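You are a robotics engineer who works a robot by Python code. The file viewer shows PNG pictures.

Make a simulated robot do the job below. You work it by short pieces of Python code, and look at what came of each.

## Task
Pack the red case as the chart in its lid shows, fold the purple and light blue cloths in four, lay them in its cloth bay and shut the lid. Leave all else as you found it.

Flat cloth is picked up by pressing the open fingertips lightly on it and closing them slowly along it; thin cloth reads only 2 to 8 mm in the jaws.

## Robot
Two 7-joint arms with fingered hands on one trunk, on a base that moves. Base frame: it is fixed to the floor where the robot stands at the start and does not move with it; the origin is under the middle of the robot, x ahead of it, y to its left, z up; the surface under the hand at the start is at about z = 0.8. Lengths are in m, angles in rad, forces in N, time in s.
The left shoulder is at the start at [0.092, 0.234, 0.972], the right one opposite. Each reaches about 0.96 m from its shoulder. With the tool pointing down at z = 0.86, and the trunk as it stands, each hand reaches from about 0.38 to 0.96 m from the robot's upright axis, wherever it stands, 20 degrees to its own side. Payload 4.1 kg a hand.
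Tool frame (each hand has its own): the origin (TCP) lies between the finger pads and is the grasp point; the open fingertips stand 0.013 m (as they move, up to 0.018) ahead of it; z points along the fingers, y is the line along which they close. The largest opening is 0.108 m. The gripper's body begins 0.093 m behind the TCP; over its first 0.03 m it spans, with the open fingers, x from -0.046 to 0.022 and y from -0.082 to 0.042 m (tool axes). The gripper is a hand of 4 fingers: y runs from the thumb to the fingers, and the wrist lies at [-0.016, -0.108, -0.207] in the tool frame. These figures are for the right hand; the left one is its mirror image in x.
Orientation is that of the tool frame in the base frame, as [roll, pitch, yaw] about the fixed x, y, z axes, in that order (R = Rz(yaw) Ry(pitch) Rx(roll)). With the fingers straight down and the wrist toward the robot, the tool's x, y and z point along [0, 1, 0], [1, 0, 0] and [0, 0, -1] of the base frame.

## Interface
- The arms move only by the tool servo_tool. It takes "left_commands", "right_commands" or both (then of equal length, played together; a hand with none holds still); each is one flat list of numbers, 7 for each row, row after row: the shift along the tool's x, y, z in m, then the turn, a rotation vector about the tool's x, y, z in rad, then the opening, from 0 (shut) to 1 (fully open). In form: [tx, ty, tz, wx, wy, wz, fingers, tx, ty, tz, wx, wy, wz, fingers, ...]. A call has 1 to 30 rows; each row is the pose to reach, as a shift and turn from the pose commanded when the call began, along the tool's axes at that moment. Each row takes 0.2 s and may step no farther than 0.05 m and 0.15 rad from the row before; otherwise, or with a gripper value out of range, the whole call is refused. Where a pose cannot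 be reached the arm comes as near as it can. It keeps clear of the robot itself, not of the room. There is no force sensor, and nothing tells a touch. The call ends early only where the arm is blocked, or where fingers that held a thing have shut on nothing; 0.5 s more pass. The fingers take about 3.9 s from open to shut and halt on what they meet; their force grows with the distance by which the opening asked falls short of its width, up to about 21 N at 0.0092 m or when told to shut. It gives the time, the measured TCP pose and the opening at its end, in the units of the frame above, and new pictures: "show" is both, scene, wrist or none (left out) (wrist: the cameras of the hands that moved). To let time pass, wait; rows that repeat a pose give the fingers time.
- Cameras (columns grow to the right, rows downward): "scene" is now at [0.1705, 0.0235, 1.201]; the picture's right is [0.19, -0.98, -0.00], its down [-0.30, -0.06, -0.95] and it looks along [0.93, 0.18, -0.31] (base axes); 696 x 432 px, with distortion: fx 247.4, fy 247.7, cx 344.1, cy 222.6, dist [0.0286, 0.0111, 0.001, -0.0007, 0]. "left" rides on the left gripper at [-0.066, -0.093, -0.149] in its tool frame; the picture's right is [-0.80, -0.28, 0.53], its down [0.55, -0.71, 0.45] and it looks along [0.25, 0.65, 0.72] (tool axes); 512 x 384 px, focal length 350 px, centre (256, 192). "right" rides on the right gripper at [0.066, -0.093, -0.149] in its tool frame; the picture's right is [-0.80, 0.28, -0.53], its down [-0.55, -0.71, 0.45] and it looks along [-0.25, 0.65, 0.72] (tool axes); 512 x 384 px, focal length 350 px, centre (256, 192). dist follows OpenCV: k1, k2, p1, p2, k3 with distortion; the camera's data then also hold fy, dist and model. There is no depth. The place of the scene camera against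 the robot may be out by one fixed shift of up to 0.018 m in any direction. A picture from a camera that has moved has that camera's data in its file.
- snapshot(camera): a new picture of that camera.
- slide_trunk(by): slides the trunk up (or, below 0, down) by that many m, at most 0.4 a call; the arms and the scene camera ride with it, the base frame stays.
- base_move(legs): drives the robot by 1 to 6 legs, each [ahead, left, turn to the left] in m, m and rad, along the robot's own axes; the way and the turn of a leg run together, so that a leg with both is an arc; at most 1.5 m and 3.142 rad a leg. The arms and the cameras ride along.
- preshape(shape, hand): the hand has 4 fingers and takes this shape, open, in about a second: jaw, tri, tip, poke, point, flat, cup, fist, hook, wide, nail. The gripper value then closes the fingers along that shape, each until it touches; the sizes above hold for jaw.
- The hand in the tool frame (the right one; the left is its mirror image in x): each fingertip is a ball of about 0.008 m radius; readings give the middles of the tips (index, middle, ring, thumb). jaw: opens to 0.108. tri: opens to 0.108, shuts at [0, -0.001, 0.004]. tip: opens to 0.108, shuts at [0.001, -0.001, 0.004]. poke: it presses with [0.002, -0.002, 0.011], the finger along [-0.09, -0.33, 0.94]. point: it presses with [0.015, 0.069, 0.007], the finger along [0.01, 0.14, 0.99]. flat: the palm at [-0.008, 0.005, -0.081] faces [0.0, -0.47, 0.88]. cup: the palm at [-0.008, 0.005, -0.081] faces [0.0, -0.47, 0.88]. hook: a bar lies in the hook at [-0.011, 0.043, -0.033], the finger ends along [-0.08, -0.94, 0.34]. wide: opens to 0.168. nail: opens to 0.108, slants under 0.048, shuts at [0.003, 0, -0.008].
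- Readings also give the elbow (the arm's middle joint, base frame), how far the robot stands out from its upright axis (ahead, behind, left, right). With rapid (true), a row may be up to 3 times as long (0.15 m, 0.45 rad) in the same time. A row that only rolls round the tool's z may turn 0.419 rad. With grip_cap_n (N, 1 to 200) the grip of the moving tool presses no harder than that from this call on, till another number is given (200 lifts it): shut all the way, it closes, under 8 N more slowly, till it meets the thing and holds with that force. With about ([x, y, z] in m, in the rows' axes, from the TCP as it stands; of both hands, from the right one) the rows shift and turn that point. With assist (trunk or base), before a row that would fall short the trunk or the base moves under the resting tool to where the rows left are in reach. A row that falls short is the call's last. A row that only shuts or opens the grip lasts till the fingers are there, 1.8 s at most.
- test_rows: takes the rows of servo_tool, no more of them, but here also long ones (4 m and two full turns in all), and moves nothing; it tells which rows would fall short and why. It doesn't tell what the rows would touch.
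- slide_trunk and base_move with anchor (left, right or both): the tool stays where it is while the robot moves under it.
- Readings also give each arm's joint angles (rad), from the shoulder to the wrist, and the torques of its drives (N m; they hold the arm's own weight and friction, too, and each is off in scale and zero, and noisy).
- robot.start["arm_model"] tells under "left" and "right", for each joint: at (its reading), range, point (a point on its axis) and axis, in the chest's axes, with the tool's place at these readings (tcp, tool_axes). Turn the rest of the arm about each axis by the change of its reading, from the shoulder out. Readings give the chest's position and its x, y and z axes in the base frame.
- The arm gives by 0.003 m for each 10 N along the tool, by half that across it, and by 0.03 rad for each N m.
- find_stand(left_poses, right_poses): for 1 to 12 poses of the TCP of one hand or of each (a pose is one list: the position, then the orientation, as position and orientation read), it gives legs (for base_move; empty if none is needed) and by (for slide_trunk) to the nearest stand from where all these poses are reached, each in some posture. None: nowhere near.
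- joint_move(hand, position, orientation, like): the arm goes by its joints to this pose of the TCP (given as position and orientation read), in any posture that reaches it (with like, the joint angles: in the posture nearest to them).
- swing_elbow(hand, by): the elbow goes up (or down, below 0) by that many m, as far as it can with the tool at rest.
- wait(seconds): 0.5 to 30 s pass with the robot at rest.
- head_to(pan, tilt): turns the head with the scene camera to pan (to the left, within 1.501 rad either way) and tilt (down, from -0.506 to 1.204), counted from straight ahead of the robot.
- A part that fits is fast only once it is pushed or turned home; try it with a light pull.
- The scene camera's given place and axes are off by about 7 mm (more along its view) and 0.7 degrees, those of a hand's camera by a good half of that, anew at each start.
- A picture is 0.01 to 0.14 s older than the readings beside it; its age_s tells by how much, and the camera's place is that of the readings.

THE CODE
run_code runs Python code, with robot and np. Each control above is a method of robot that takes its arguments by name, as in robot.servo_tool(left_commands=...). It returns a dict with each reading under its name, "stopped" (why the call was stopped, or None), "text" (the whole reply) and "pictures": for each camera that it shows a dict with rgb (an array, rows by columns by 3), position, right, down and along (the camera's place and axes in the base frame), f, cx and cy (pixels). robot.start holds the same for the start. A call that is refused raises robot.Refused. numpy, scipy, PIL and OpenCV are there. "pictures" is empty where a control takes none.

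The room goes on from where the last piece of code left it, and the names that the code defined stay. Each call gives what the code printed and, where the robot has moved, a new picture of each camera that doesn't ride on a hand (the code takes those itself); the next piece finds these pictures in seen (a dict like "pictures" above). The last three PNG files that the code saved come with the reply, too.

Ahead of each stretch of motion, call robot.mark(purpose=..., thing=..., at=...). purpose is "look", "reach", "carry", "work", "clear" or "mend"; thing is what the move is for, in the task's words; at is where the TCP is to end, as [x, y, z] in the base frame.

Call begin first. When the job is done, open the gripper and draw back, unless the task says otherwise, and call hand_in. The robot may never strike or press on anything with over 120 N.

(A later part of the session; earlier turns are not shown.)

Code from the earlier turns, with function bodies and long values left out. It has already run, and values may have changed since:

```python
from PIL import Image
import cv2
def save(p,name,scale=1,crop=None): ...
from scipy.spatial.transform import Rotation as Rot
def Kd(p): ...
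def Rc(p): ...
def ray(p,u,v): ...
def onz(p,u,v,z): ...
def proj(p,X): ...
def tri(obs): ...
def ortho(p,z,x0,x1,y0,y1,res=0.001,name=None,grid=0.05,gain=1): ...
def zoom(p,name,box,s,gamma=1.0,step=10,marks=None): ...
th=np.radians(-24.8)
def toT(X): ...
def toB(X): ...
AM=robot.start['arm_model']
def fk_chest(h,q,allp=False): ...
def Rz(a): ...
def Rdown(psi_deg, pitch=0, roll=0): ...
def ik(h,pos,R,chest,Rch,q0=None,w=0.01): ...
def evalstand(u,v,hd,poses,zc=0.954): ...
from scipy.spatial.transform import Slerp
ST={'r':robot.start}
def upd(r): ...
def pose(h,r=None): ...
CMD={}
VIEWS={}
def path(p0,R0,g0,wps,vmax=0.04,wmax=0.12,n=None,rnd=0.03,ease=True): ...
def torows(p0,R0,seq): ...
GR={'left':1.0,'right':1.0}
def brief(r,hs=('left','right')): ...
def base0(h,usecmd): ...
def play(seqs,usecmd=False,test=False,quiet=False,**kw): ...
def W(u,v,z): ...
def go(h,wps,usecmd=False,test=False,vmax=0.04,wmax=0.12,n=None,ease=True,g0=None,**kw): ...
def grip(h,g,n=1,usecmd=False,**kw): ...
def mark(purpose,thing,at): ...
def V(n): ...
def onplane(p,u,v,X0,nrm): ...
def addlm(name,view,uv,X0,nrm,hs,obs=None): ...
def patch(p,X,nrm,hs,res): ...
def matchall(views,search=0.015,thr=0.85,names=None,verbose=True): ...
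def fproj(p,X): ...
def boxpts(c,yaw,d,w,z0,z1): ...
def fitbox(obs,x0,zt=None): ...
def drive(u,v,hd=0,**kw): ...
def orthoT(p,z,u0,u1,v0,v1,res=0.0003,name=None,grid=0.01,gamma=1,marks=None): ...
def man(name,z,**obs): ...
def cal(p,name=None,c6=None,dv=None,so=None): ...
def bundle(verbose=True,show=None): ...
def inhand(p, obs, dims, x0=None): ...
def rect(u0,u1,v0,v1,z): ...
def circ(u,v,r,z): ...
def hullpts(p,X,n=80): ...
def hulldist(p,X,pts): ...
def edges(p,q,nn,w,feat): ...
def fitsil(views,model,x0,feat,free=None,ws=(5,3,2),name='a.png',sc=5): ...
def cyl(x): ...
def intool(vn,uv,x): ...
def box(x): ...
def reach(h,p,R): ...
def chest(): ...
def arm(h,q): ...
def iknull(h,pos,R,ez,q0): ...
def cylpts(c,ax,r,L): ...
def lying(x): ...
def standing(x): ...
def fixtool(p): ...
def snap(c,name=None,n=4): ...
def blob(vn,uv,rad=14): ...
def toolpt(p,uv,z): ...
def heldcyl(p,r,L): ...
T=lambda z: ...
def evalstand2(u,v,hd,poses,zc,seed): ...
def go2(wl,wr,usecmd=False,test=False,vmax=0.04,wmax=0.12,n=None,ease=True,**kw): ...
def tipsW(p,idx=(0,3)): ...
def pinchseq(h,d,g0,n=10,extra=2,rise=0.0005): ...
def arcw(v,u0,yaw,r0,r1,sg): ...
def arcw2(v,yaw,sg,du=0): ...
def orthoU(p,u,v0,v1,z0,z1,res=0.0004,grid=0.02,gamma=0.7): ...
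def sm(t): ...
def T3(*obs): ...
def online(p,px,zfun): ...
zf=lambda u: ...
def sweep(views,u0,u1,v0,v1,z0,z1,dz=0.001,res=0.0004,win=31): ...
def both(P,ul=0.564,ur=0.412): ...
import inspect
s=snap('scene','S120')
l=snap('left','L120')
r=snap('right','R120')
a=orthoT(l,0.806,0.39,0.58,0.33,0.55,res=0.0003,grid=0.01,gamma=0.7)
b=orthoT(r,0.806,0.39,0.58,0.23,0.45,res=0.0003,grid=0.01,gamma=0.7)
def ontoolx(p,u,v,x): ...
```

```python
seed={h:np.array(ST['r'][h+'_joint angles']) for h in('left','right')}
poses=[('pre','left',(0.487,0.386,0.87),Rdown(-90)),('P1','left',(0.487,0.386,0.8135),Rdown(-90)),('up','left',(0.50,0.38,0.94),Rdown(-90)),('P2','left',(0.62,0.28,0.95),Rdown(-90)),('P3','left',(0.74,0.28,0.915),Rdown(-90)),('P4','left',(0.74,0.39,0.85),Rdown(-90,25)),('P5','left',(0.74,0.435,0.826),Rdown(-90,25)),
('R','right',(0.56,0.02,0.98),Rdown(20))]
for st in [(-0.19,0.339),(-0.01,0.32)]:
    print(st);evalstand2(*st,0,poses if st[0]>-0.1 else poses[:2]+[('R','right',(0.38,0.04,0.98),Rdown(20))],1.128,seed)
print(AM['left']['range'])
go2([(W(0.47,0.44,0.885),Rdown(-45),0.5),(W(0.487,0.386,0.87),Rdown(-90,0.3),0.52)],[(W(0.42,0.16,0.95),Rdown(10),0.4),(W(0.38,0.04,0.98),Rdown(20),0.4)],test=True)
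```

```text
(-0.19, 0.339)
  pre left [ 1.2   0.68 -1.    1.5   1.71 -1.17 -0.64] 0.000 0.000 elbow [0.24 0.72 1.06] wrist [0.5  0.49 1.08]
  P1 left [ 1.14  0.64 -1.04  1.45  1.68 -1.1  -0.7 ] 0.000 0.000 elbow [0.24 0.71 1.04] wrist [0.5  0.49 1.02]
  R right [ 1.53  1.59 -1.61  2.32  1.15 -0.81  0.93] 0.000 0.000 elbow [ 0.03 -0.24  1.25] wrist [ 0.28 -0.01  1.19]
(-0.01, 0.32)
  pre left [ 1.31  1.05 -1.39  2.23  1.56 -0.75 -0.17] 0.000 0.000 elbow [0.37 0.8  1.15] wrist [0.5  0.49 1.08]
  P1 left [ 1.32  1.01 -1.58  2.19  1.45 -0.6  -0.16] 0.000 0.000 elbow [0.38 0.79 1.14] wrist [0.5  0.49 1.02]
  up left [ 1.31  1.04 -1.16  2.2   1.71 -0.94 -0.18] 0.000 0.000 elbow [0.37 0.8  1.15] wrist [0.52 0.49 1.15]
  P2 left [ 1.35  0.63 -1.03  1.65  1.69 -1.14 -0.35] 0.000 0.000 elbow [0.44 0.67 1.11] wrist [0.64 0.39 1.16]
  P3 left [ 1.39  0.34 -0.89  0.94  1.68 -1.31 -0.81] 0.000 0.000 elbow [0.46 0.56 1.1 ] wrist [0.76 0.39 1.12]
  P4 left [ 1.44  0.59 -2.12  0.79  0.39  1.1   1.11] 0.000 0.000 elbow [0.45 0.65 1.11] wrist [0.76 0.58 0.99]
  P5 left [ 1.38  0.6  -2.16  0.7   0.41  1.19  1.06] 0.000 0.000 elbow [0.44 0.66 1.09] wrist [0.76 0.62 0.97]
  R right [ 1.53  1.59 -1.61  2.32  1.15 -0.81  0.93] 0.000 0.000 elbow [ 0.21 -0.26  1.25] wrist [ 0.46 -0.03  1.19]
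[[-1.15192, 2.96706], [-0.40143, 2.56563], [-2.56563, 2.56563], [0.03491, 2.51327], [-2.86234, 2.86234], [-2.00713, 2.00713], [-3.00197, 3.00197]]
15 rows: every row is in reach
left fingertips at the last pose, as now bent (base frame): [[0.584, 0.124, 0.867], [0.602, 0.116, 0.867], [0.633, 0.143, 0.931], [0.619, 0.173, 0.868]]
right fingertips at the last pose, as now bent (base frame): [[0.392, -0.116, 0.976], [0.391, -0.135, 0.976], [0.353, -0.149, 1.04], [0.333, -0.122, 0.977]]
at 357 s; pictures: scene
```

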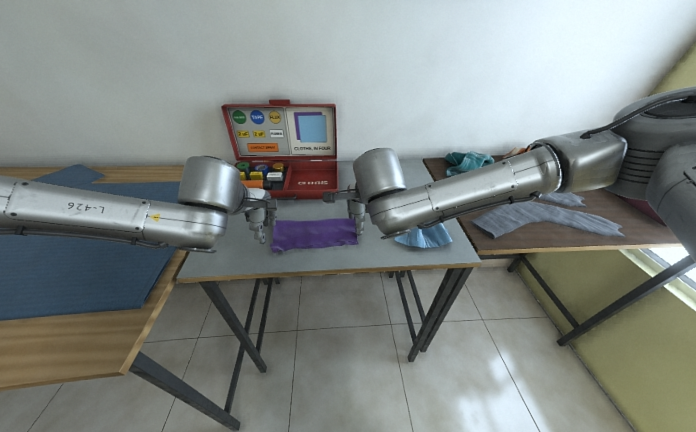

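```python
def seqik(u,v,hd,poses,zc,seed):
    c=toB([u,v,zc]);Rch=Rz(th+np.radians(hd));qs=dict(seed);last={}
    for n,h,p,R in poses:
        if h in last:
            p0,R0=last[h];sl=Slerp([0,1],Rot.from_matrix([R0,R]))
            for t in np.linspace(0,1,7)[1:-1]: qs[h],e,er=ik(h,toB(np.array(p0)*(1-t)+np.array(p)*t),sl(t).as_matrix(),c,Rch,qs[h])
        q,e,er=ik(h,toB(p),R,c,Rch,qs[h]);qs[h]=q;last[h]=(p,R);T,A,pts=fk_chest(h,q,True)
        print(' ',n,h,np.round(q,2),'%.3f %.3f'%(e,er),'elbow',np.round(toT(Rch@pts[3]+c),2),'wrist',np.round(toT(Rch@pts[5]+c),2))
seqik(-0.01,0.32,0,poses,1.128,seed)
mark('reach','purple cloth',W(0.487,0.386,0.87))
go2([(W(0.465,0.45,0.885),Rdown(-40),0.5),(W(0.487,0.386,0.87),Rdown(-90,0.3),0.52)],[(W(0.42,0.16,0.94),Rdown(4),0.4),(W(0.38,0.04,0.965),Rdown(8),0.4)],wmax=0.14)
l=snap('left','L121');r=snap('right','R121');s=snap('scene','S121')
Image.fromarray(np.hstack([cv2.resize(x['rgb'],None,fx=1.5,fy=1.5,interpolation=cv2.INTER_CUBIC) for x in (l,r)])).save('lr.png')
```

```text
pre left [ 1.31  1.05 -1.39  2.23  1.56 -0.75 -0.17] 0.000 0.000 elbow [0.37 0.8  1.15] wrist [0.5  0.49 1.08]
  P1 left [ 1.22  1.   -1.45  2.19  1.44 -0.7  -0.18] 0.000 0.000 elbow [0.37 0.8  1.11] wrist [0.5  0.49 1.02]
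  up left [ 1.42  1.07 -1.3   2.2   1.75 -0.84 -0.2 ] 0.000 0.000 elbow [0.37 0.8  1.19] wrist [0.52 0.49 1.15]
  P2 left [ 1.5   0.7  -1.27  1.65  1.86 -0.96 -0.39] 0.000 0.000 elbow [0.44 0.67 1.17] wrist [0.64 0.39 1.16]
  P3 left [ 1.5   0.4  -1.17  0.92  1.95 -1.17 -0.85] 0.000 0.000 elbow [0.46 0.56 1.14] wrist [0.76 0.39 1.12]
  P4 left [ 1.17  0.57 -0.88  0.91  2.2  -1.19 -1.3 ] 0.000 0.000 elbow [0.43 0.67 1.04] wrist [0.76 0.58 0.99]
  P5 left [ 1.14  0.59 -0.85  0.82  2.21 -1.26 -1.4 ] 0.000 0.000 elbow [0.43 0.68 1.04] wrist [0.76 0.62 0.97]
  R right [ 1.53  1.59 -1.61  2.32  1.15 -0.81  0.93] 0.000 0.000 elbow [ 0.21 -0.26  1.25] wrist [ 0.46 -0.03  1.19]
t 360.6 stopped None
  left T [0.4888 0.3862 0.8709] yaw -89.7 z [ 0.004 -0.004 -1.   ] gap 0.0561 q [1.511, 0.796, -1.501, 1.531, 2.103, -0.822, -0.754]
  right T [0.3809 0.0407 0.9649] yaw 7.9 z [ 0.     0.002 -1.   ] gap 0.0425 q [1.499, 1.559, -1.607, 2.379, 0.96, -0.944, 1.265]
at 361 s; pictures: scene, lr.png
```

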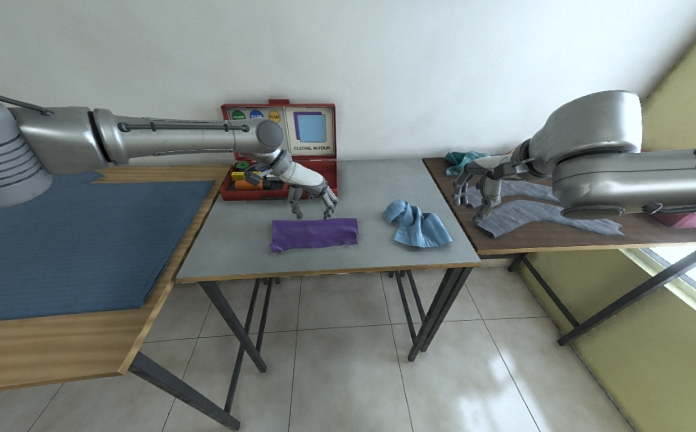

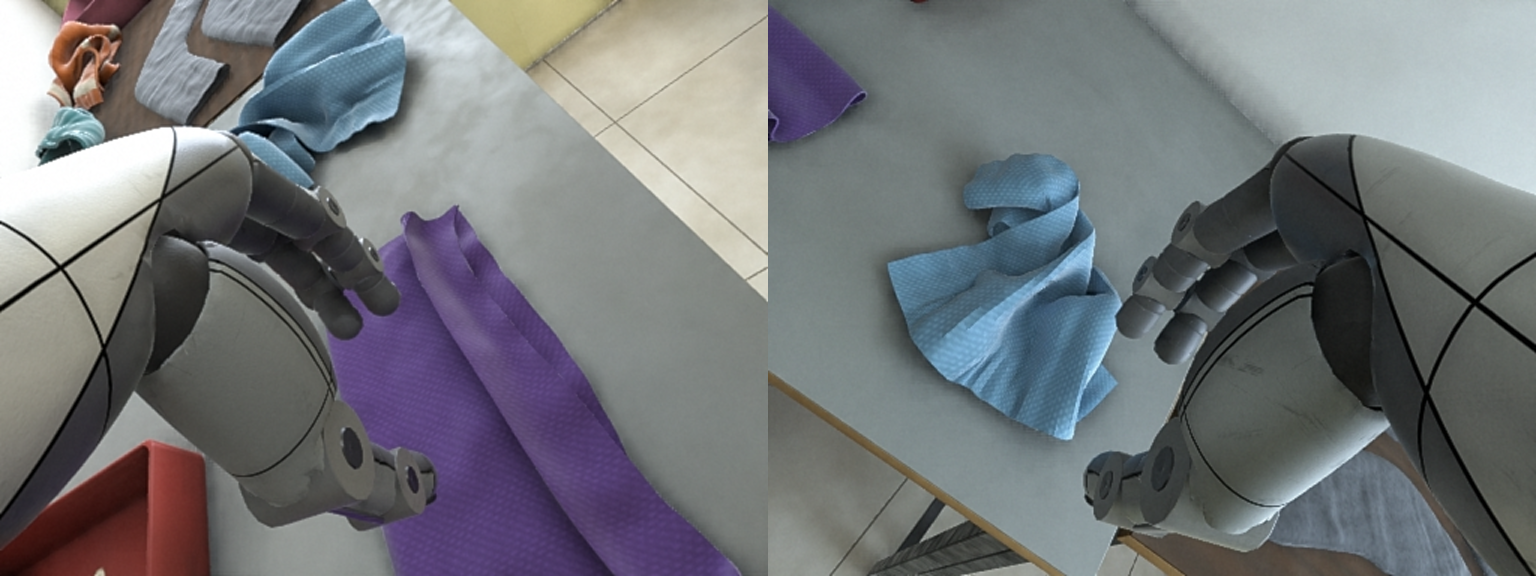

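```python
import matplotlib
matplotlib.use('Agg')
import matplotlib.pyplot as plt
def hmap(A,B,box,z0=0.80,z1=0.85,thr=0.4,name='h.png',win=31,ax=None):
    us,vs,bz,best=sweep([A,B],*box,z0,z1,win=win)
    fig,ax=plt.subplots(figsize=(11,8));im=ax.imshow(np.where(best>thr,bz,np.nan),extent=[vs[0],vs[-1],us[-1],us[0]],cmap='turbo',vmin=z0,vmax=z1);plt.colorbar(im);ax.grid(alpha=0.3);plt.tight_layout();plt.savefig(name,dpi=90);plt.close()
    return us,vs,bz,best
_=hmap(V('L120'),V('L121'),(0.41,0.56,0.25,0.50),0.798,0.835)
_=hmap(V('L120'),V('R120'),(0.41,0.56,0.25,0.50),0.798,0.835,name='h2.png')
```

```text
Traceback (most recent call last):
  File "code164", line 1, in <module>
    import matplotlib
ModuleNotFoundError: No module named 'matplotlib'
at 361 s; pictures: none, as the robot has not moved
```

```python
def hmap(A,B,box,z0=0.80,z1=0.85,thr=0.4,name='h.png',win=31,res=0.0004,sc=1.6):
    us,vs,bz,best=sweep([A,B],*box,z0,z1,win=win,res=res)
    im=cv2.applyColorMap(((bz-z0)/(z1-z0)*255).clip(0,255).astype(np.uint8),cv2.COLORMAP_TURBO)[:,:,::-1].copy();im[best<thr]=0
    im=cv2.resize(im,None,fx=sc,fy=sc,interpolation=cv2.INTER_NEAREST)
    for x in np.arange(np.ceil(box[0]/0.02)*0.02,box[1],0.02):
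        k=int((box[1]-x)/res*sc);cv2.line(im,(0,k),(im.shape[1],k),(128,128,128),1);cv2.putText(im,'%.2f'%x,(2,k-2),0,0.4,(255,255,255),1)
    for y in np.arange(np.ceil(box[2]/0.02)*0.02,box[3],0.02):
        k=int((box[3]-y)/res*sc);cv2.line(im,(k,0),(k,im.shape[0]),(128,128,128),1);cv2.putText(im,'%.2f'%y,(k+2,12),0,0.4,(255,255,255),1)
    bar=cv2.applyColorMap(np.linspace(255,0,im.shape[0]).astype(np.uint8)[:,None].repeat(50,1),cv2.COLORMAP_TURBO)[:,:,::-1].copy()
    for z in np.arange(np.ceil(z0/0.005)*0.005,z1,0.005): cv2.putText(bar,'%.3f'%z,(2,int((z1-z)/(z1-z0)*im.shape[0])),0,0.4,(255,255,255),1)
    Image.fromarray(np.hstack([im,bar])).save(name);return us,vs,bz,best
_=hmap(V('L120'),V('L121'),(0.41,0.56,0.25,0.50),0.798,0.835)
_=hmap(V('R120'),V('L121'),(0.41,0.56,0.25,0.50),0.798,0.835,name='h2.png')
```

```text
at 361 s; pictures: h.png, h2.png
```

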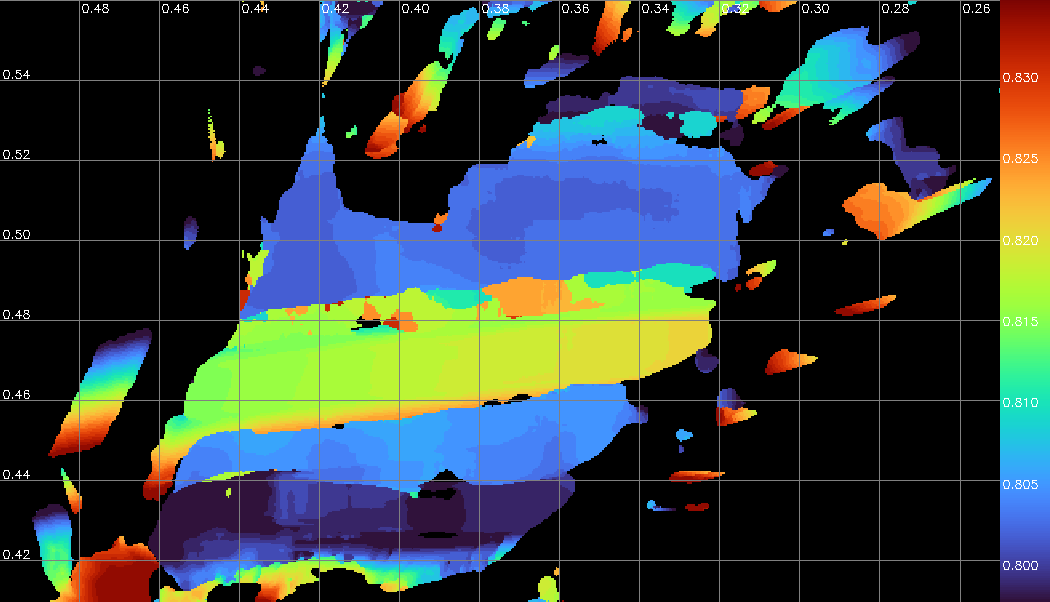

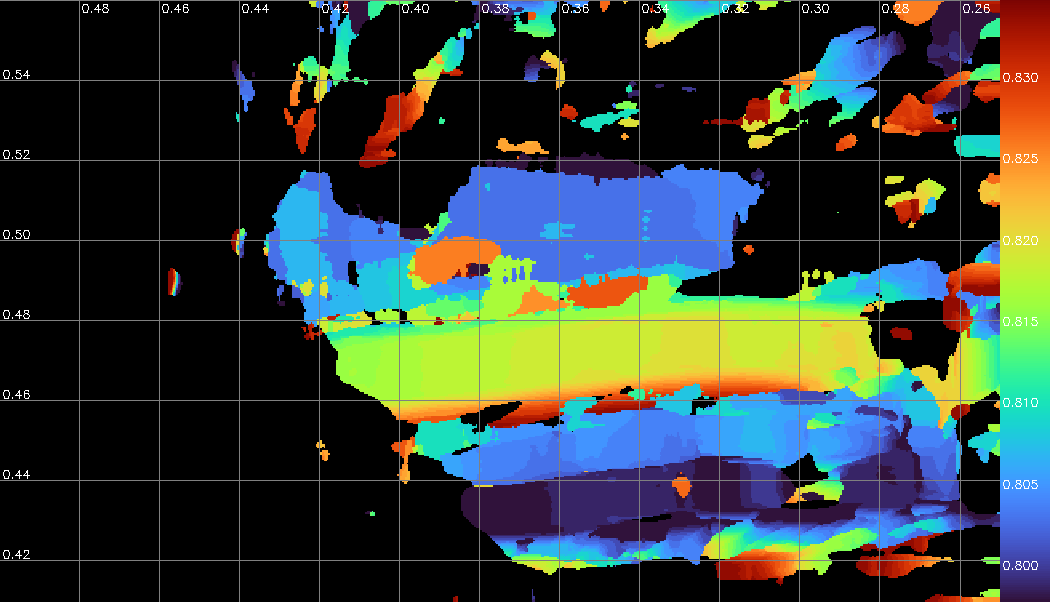

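```python
mark('reach','purple cloth',W(0.487,0.386,0.87))
r=drive(-0.01,0.32,0,anchor='left');print(r['text'][:300])
for h in('left','right'): CMD[h]=pose(h)
brief(r)
l=snap('left','L122');r=snap('right','R122');s=snap('scene','S122')
Image.fromarray(np.hstack([cv2.resize(x['rgb'],None,fx=1.5,fy=1.5,interpolation=cv2.INTER_CUBIC) for x in (l,r)])).save('lr.png')
```

```text
stopped None base [-0.0101  0.3155  0.    ] -0.12366408819081036
time_s: 365.2
left_position: [0.6042, 0.1433, 0.8717]
left_orientation: [3.14, -0.004, -0.435]
left_finger_gap: 0.0561
left_shape: tri
left_fingertips: [[-0.0098, 0.0345, 0.0044], [0.0085, 0.0357, 0.0046], [0.0269, -0.008, -0.0594], [0.0029, -0.0368, 0.0028]]
left_joint angles: [1.639, 1.068, -1.798
t 365.2 stopped None
  left T [0.4884 0.3835 0.8717] yaw -90.1 z [ 0.004 -0.002 -1.   ] gap 0.0561 q [1.639, 1.068, -1.798, 2.271, 1.6, -0.457, -0.138]
  right T [0.5627 0.0219 0.9649] yaw 8.0 z [ 0.     0.002 -1.   ] gap 0.0425 q [1.497, 1.557, -1.609, 2.377, 0.956, -0.942, 1.267]
at 365 s; pictures: scene, lr.png
```

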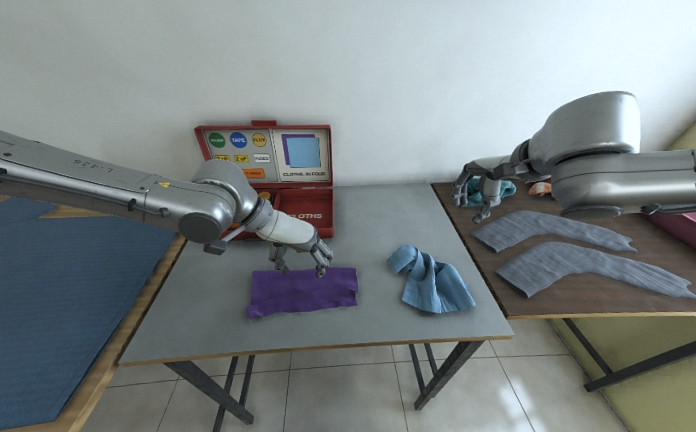

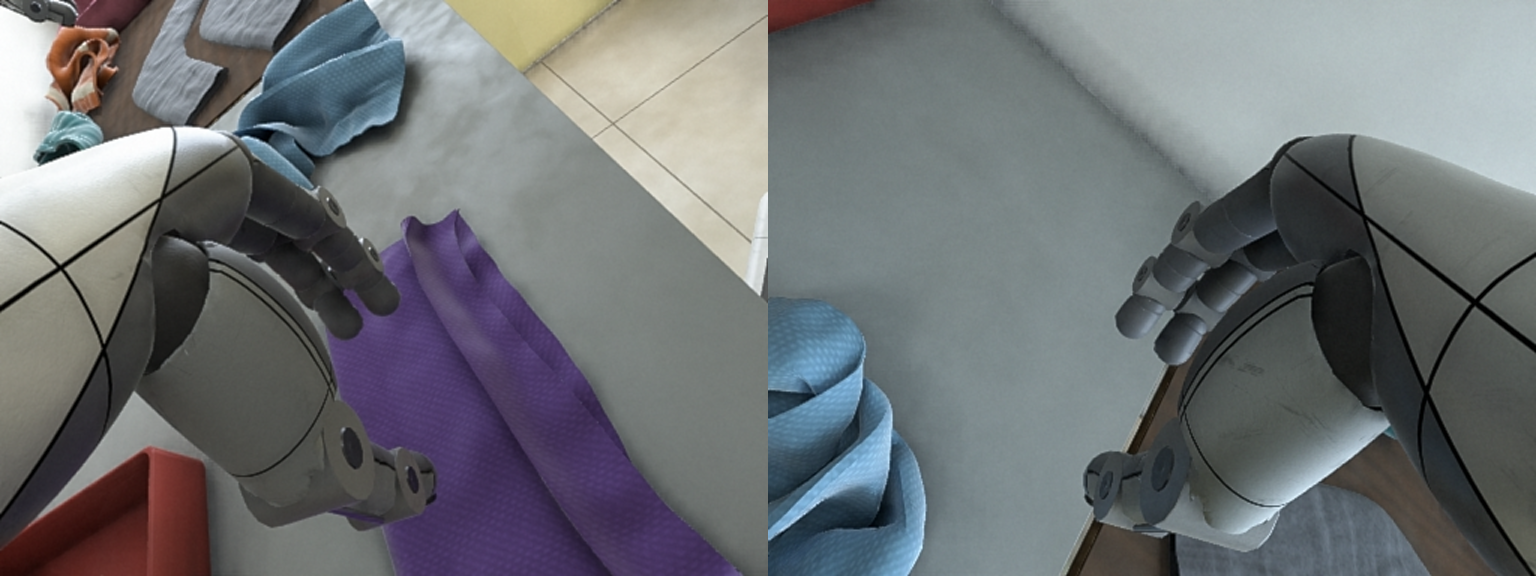

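```python
orthoT(s,0.806,0.39,0.60,0.23,0.55,res=0.0003,name='o.png',grid=0.01,gamma=0.7)
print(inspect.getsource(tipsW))
zoom(s,'a.png',(230,200,380,330),7,gamma=0.7,marks=[t for t in tipsW('left')])
```

```text
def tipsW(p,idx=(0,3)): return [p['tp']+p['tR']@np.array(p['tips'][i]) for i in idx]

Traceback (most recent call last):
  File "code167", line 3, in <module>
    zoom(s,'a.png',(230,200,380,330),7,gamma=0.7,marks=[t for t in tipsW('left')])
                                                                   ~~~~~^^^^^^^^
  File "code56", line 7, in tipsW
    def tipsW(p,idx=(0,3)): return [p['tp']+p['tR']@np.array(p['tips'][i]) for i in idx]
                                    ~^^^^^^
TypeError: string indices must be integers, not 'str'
at 365 s; pictures: o.png
```

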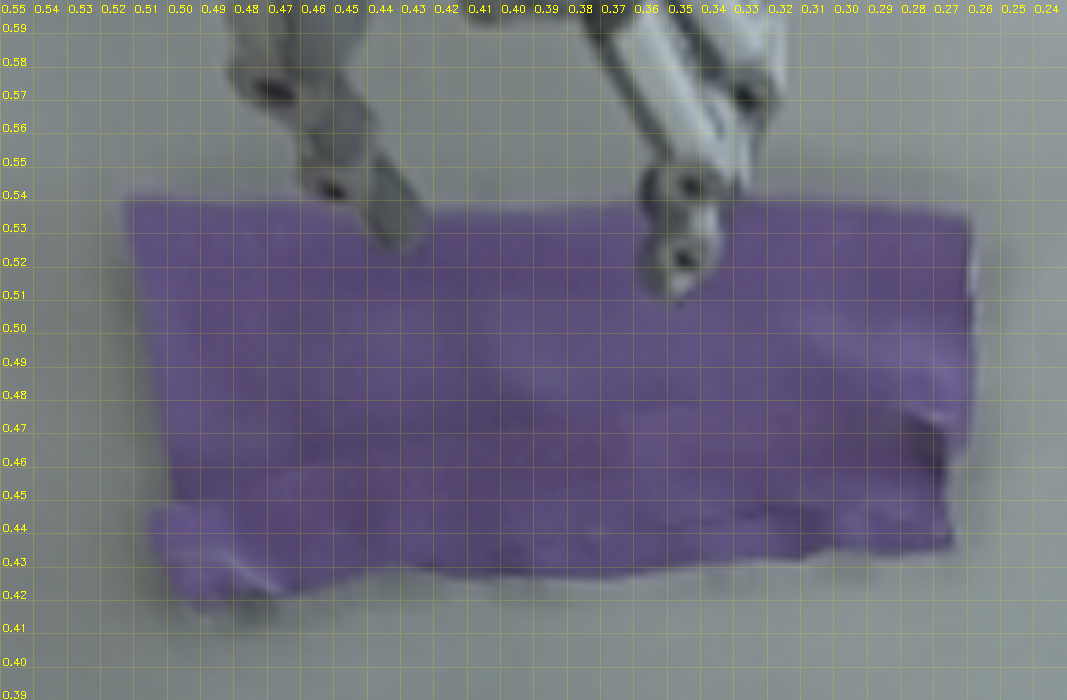

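```python
RL=Rdown(-90,0.3)
mark('reach','purple cloth',W(0.484,0.385,0.8135))
sq=path(*pose('left'),GR['left'],[(W(0.502,0.385,0.835),RL,0.52,0.025),(W(0.499,0.385,0.819),RL,0.52,0.01),(W(0.485,0.385,0.8175),RL,0.52,0.007),(W(0.484,0.385,0.8135),RL,0.52,0.003)])
play({'left':sq})
l=snap('left','L123');s=snap('scene','S123')
zoom(l,'a.png',(100,80,512,384),2.5,gamma=0.7,step=20)
zoom(s,'b.png',(230,220,380,330),7,gamma=0.7)
print(ST['r']['left_joint torques'],ST['r']['left_fingertips'])
```

```text
t 368.2 stopped None
  left T [0.4836 0.3844 0.8143] yaw -90.1 z [ 0.004 -0.004 -1.   ] gap 0.0555 q [1.522, 1.021, -1.848, 2.239, 1.372, -0.403, -0.038]
[18.97, 5.71, 9.11, 2.57, -0.9, 0.5, 0.1] [[-0.0098, 0.0345, 0.0044], [0.01, 0.0356, 0.004], [0.0269, -0.008, -0.0594], [0.0029, -0.0368, 0.0028]]
at 368 s; pictures: scene, a.png, b.png
```

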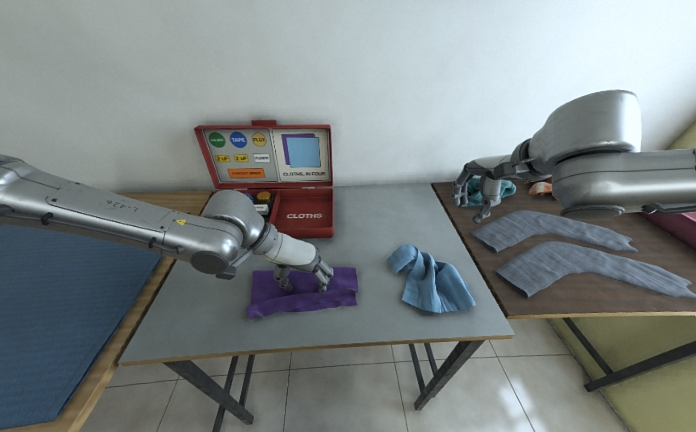

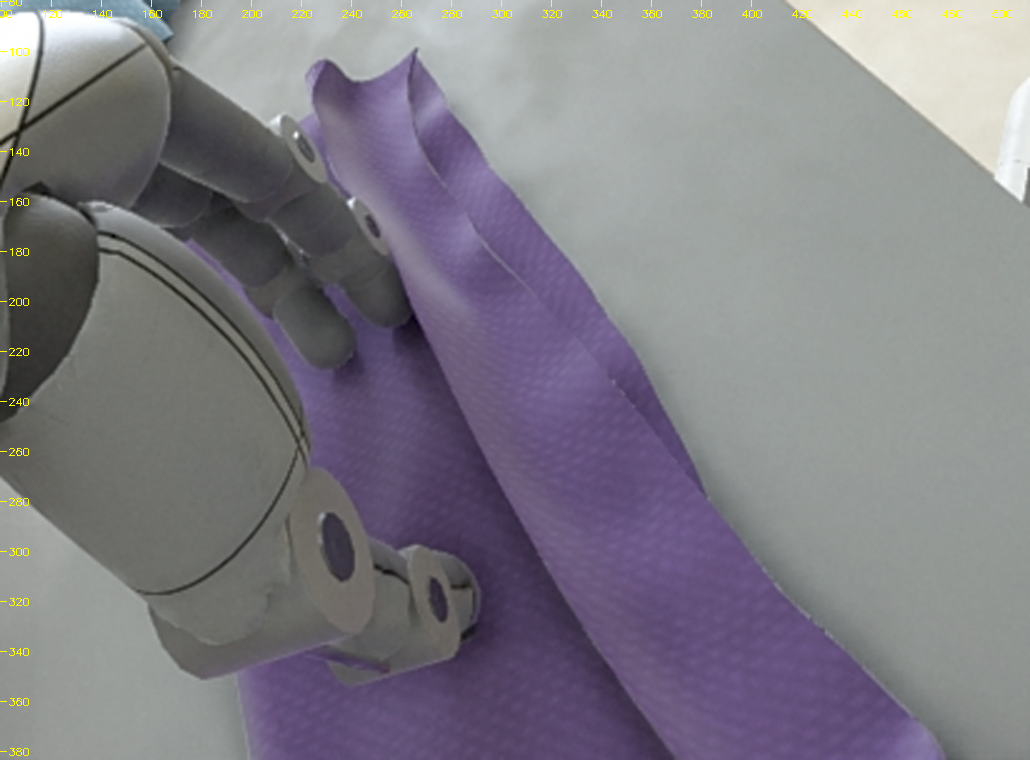

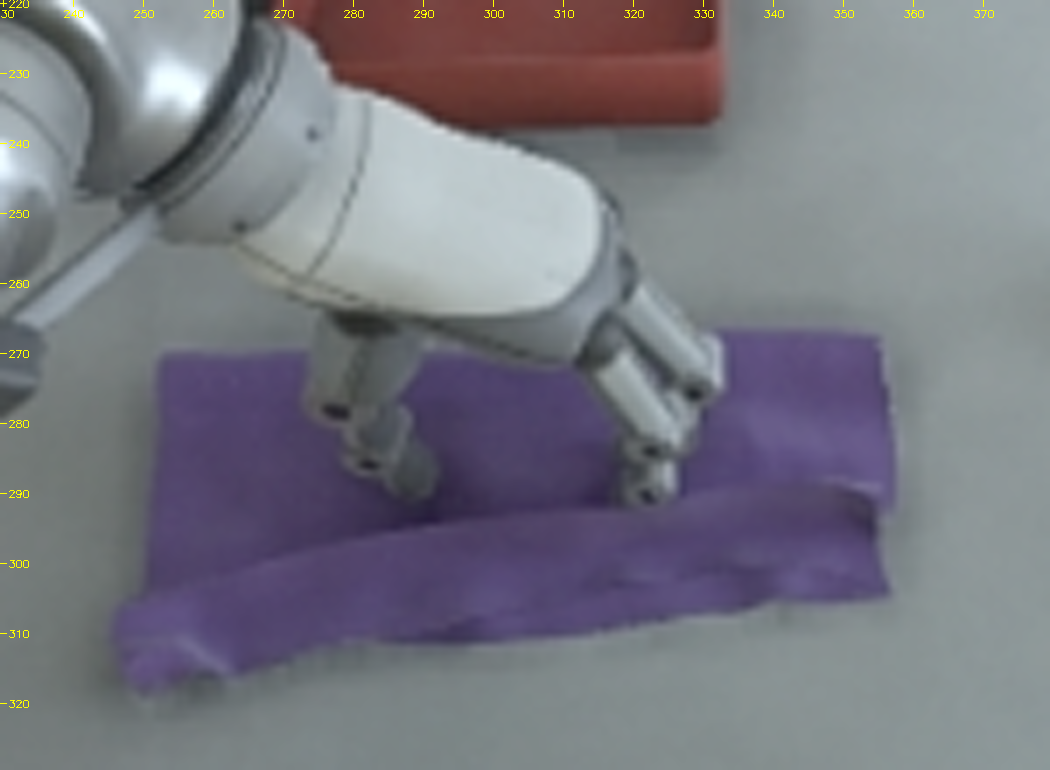

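```python
mark('work','purple cloth',W(0.484,0.385,0.8135))
CMD['left']=(W(0.484,0.385,0.8135),RL)
p0=W(0.484,0.385,0.8127)
sq=[(p0,RL,0.52)]+[(p0+[0,0,0.0005*min(1,k/12)],RL,0.52*max(0,1-k/12)) for k in range(1,15)]
play({'left':sq},usecmd=True,grip_cap_n=11)
l=snap('left','L124',n=1);s=snap('scene','S124',n=1)
zoom(l,'a.png',(100,80,512,384),2.5,gamma=0.7,step=20)
zoom(s,'b.png',(230,220,380,330),7,gamma=0.7)
print(ST['r']['left_fingertips'])
```

```text
t 372.1 stopped None
  left T [0.483  0.3844 0.8134] yaw -90.1 z [ 0.002 -0.007 -1.   ] gap 0.0118 q [1.52, 1.021, -1.848, 2.239, 1.375, -0.4, -0.042]
[[-0.0086, 0.0134, 0.0026], [0.0101, 0.0105, 0.0028], [0.0269, -0.0039, -0.0702], [-0.0017, -0.0053, 0.0011]]
at 372 s; pictures: scene, a.png, b.png
```

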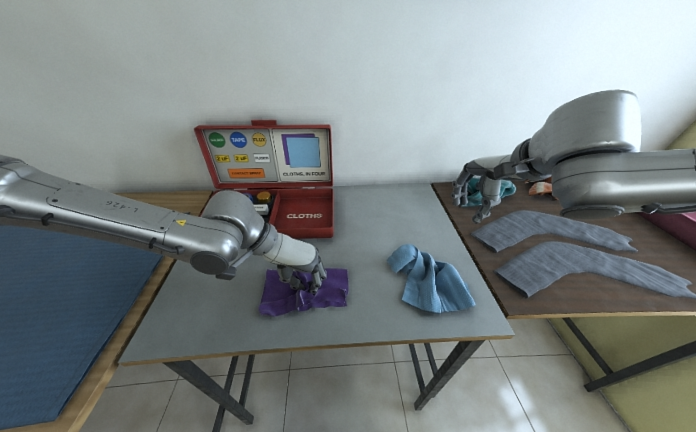

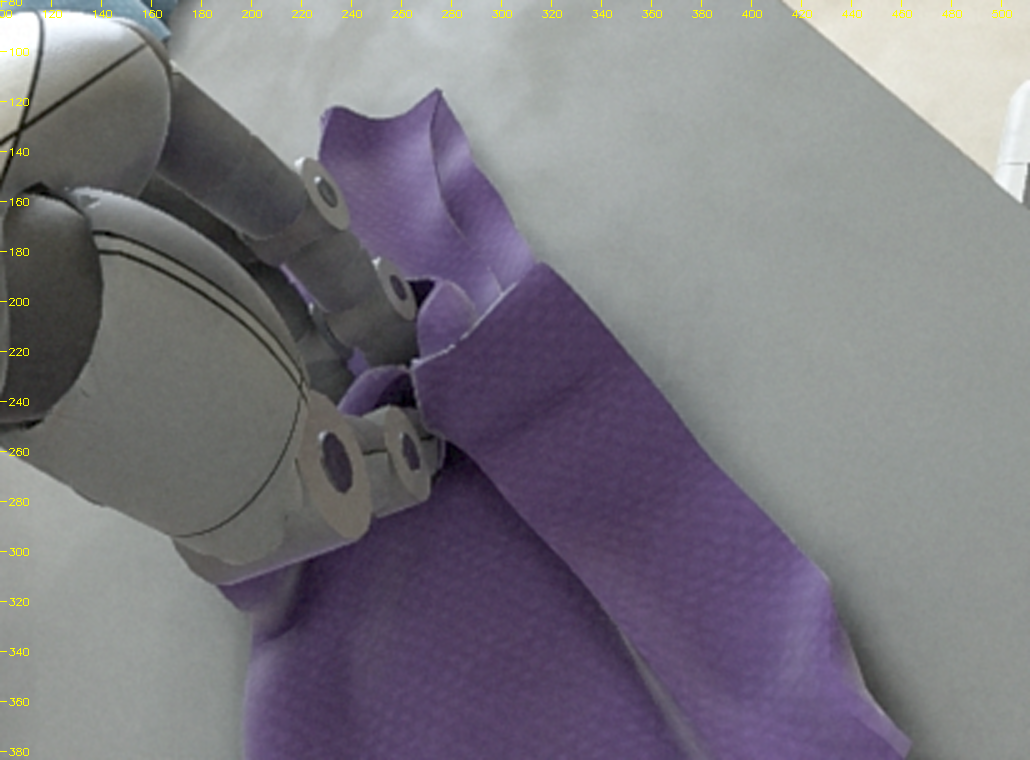

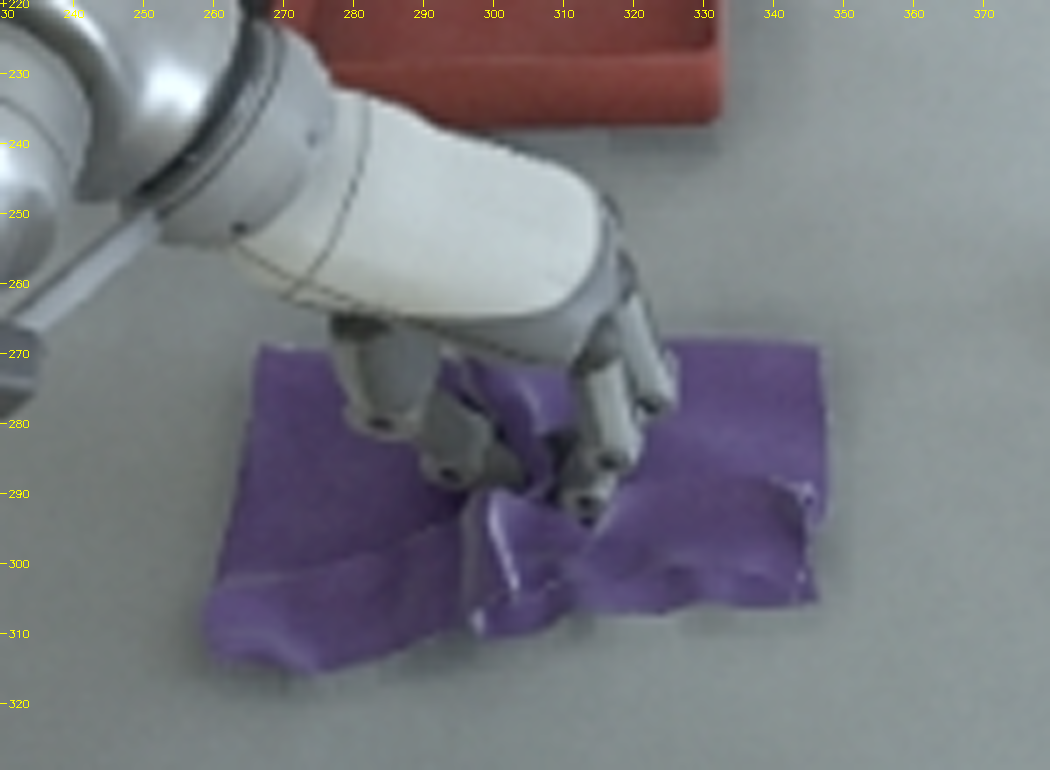

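```python
mark('carry','purple cloth',W(0.738,0.27,0.94))
sq=path(*CMD['left'],0.0,[(W(0.484,0.383,0.84),RL,0,0.012),(W(0.488,0.38,0.93),RL,0,0.025),(W(0.55,0.32,0.955),RL,0,0.035),(W(0.68,0.275,0.952),Rdown(-91),0,0.04),(W(0.738,0.268,0.94),Rdown(-91),0,0.03)])
play({'left':sq},usecmd=True,grip_cap_n=9)
l=snap('left','L125',n=1);s=snap('scene','S125',n=1);r=snap('right','R125',n=1)
zoom(l,'a.png',(100,40,512,384),2.5,gamma=0.7,step=20)
zoom(s,'b.png',(270,130,400,250),7,gamma=0.7)
print(ST['r']['left_fingertips'])
```

```text
t 376.6 stopped None
  left T [0.7372 0.2678 0.9397] yaw -90.9 z [ 0.002 -0.002 -1.   ] gap 0.004 q [1.618, 0.464, -1.367, 1.011, 2.159, -1.075, -0.846]
[[-0.0086, 0.0112, 0.0035], [0.0086, 0.0089, 0.0039], [0.0269, -0.0039, -0.0702], [-0.0022, -0.0052, 0.0019]]
at 377 s; pictures: scene, a.png, b.png
```

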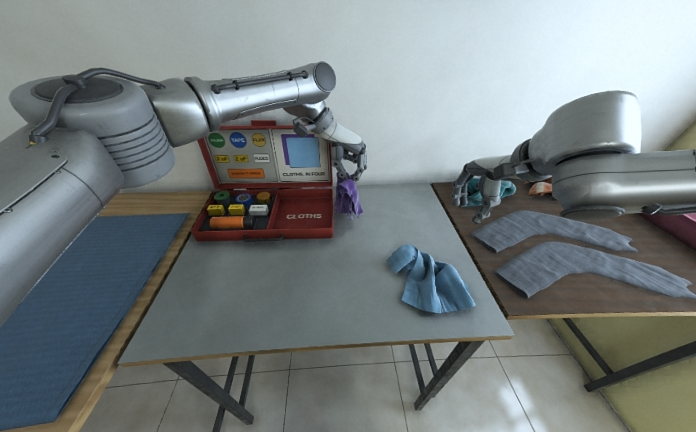

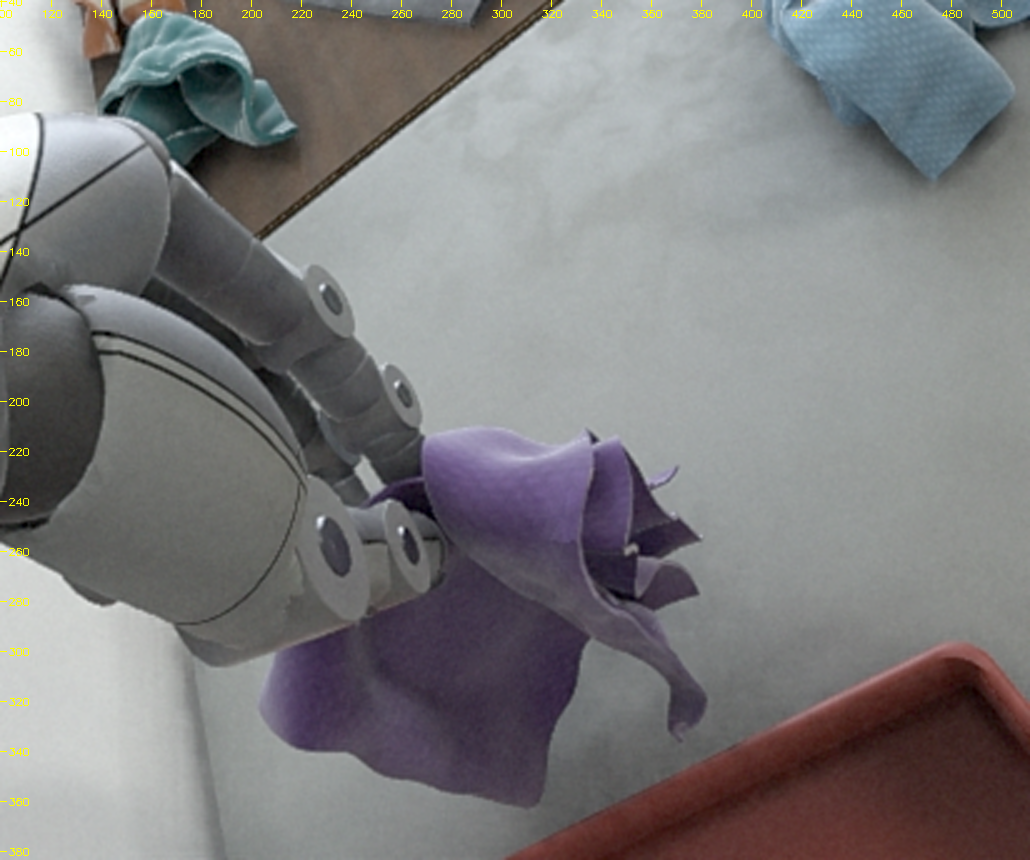

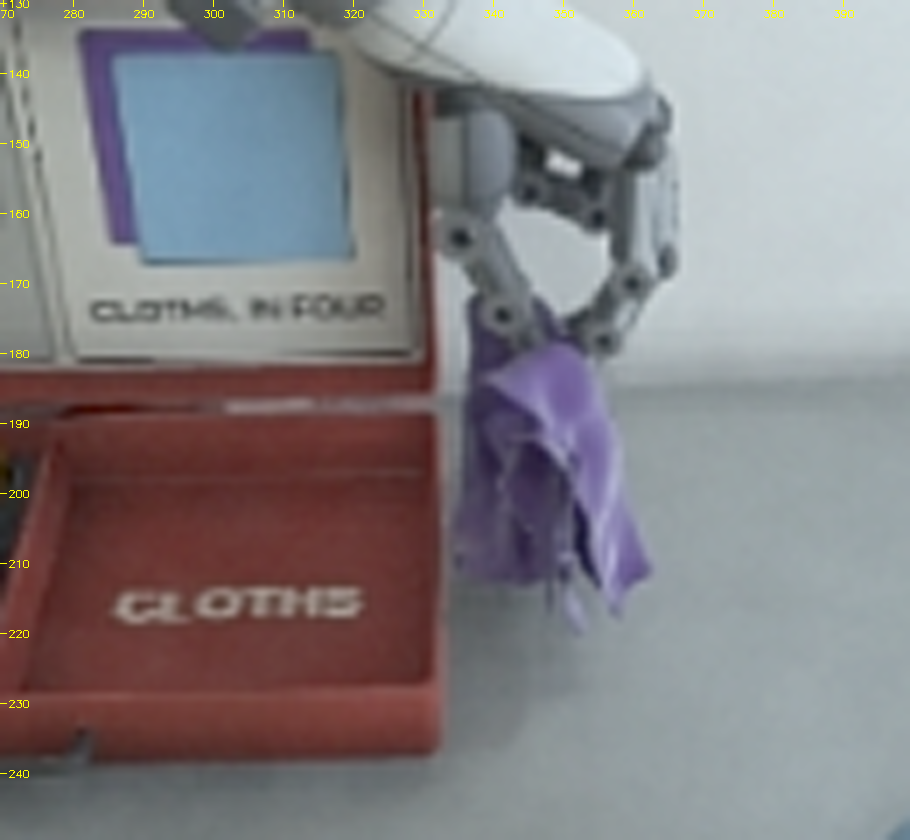

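```python
mark('carry','purple cloth',W(0.738,0.44,0.836))
sq=path(*CMD['left'],0.0,[(W(0.738,0.288,0.921),Rdown(-91,2),0,0.02),(W(0.738,0.335,0.912),Rdown(-91,8),0,0.02),(W(0.738,0.38,0.886),Rdown(-91,18),0,0.02),(W(0.738,0.41,0.86),Rdown(-91,25),0,0.018),(W(0.738,0.443,0.851),Rdown(-91,26),0,0.014),(W(0.738,0.441,0.836),Rdown(-91,25),0,0.008)])
play({'left':sq},usecmd=True)
l=snap('left','L126',n=1);s=snap('scene','S126',n=1)
zoom(l,'a.png',(100,40,512,384),2.5,gamma=0.7,step=20)
zoom(s,'b.png',(230,150,360,250),8,gamma=0.7)
print(ST['r']['left_fingertips'])
```

```text
t 380.7 stopped None
  left T [0.7372 0.4414 0.8359] yaw -90.7 z [-0.011 -0.427 -0.904] gap 0.0043 q [1.18, 0.689, -1.016, 0.913, 2.388, -1.199, -1.421]
[[-0.0086, 0.0112, 0.0035], [0.0107, 0.0095, 0.0045], [0.0269, -0.0039, -0.0702], [-0.003, -0.0043, 0.0016]]
at 381 s; pictures: scene, a.png, b.png
```

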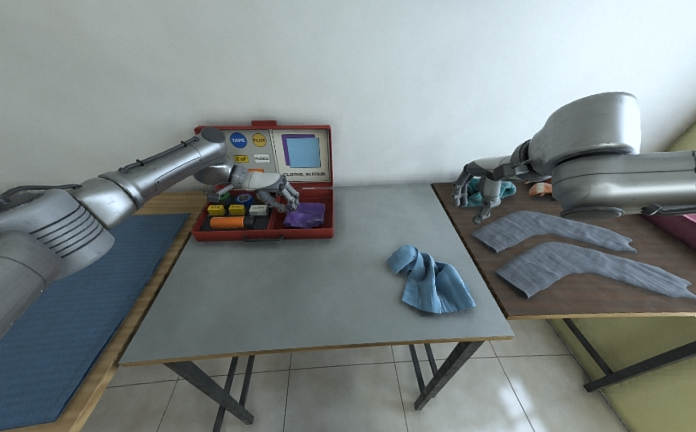

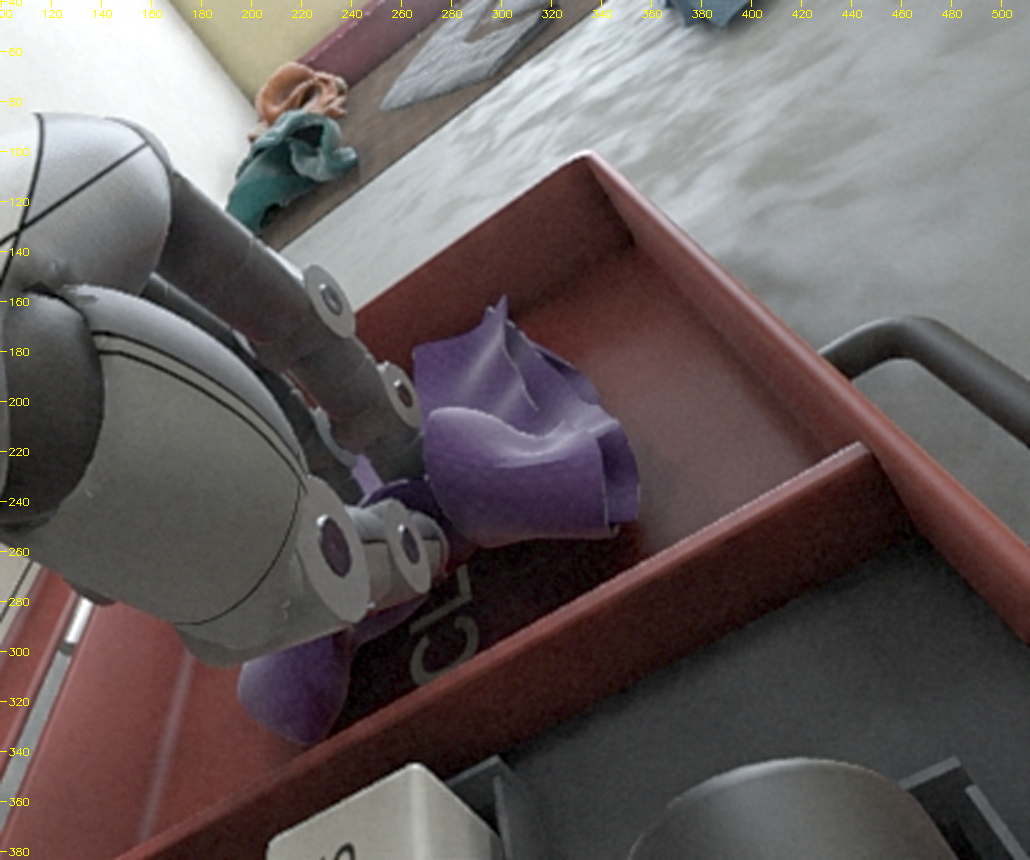

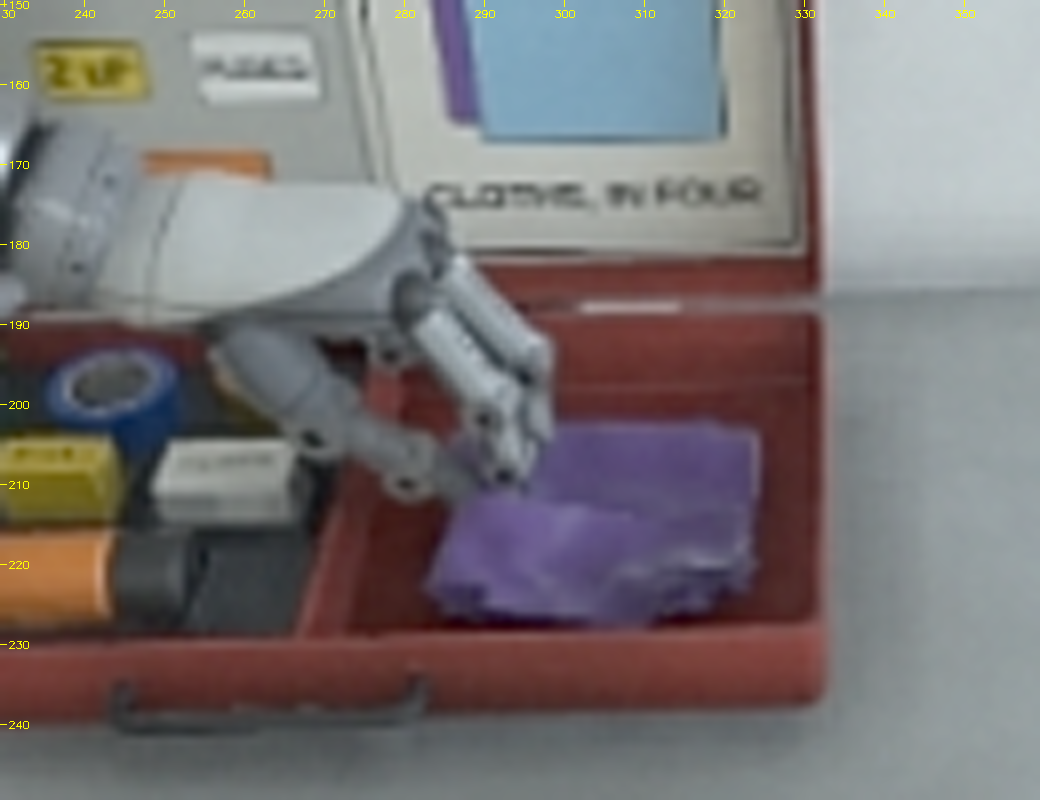

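```python
mark('clear','purple cloth',W(0.70,0.44,0.92))
sq=path(*CMD['left'],0.0,[(W(0.738,0.439,0.832),Rdown(-91,22),0.08,0.003),(W(0.738,0.434,0.834),Rdown(-91,20),0.24,0.002),(W(0.738,0.436,0.838),Rdown(-91,19),0.26,0.003),(W(0.738,0.446,0.87),Rdown(-91,15),0.28,0.012),(W(0.725,0.455,0.92),Rdown(-88,5),0.3,0.025)])
play({'left':sq},usecmd=True)
l=snap('left','L127');s=snap('scene','S127')
zoom(l,'a.png',(100,40,512,384),2.5,gamma=0.7,step=20)
zoom(s,'b.png',(230,150,360,250),8,gamma=0.7)
```

```text
t 384.1 stopped None
  left T [0.7238 0.4554 0.9199] yaw -88.0 z [ 0.005 -0.092 -0.996] gap 0.0322 q [1.435, 0.866, -1.288, 1.278, 2.227, -1.073, -0.998]
at 384 s; pictures: scene, a.png, b.png
```

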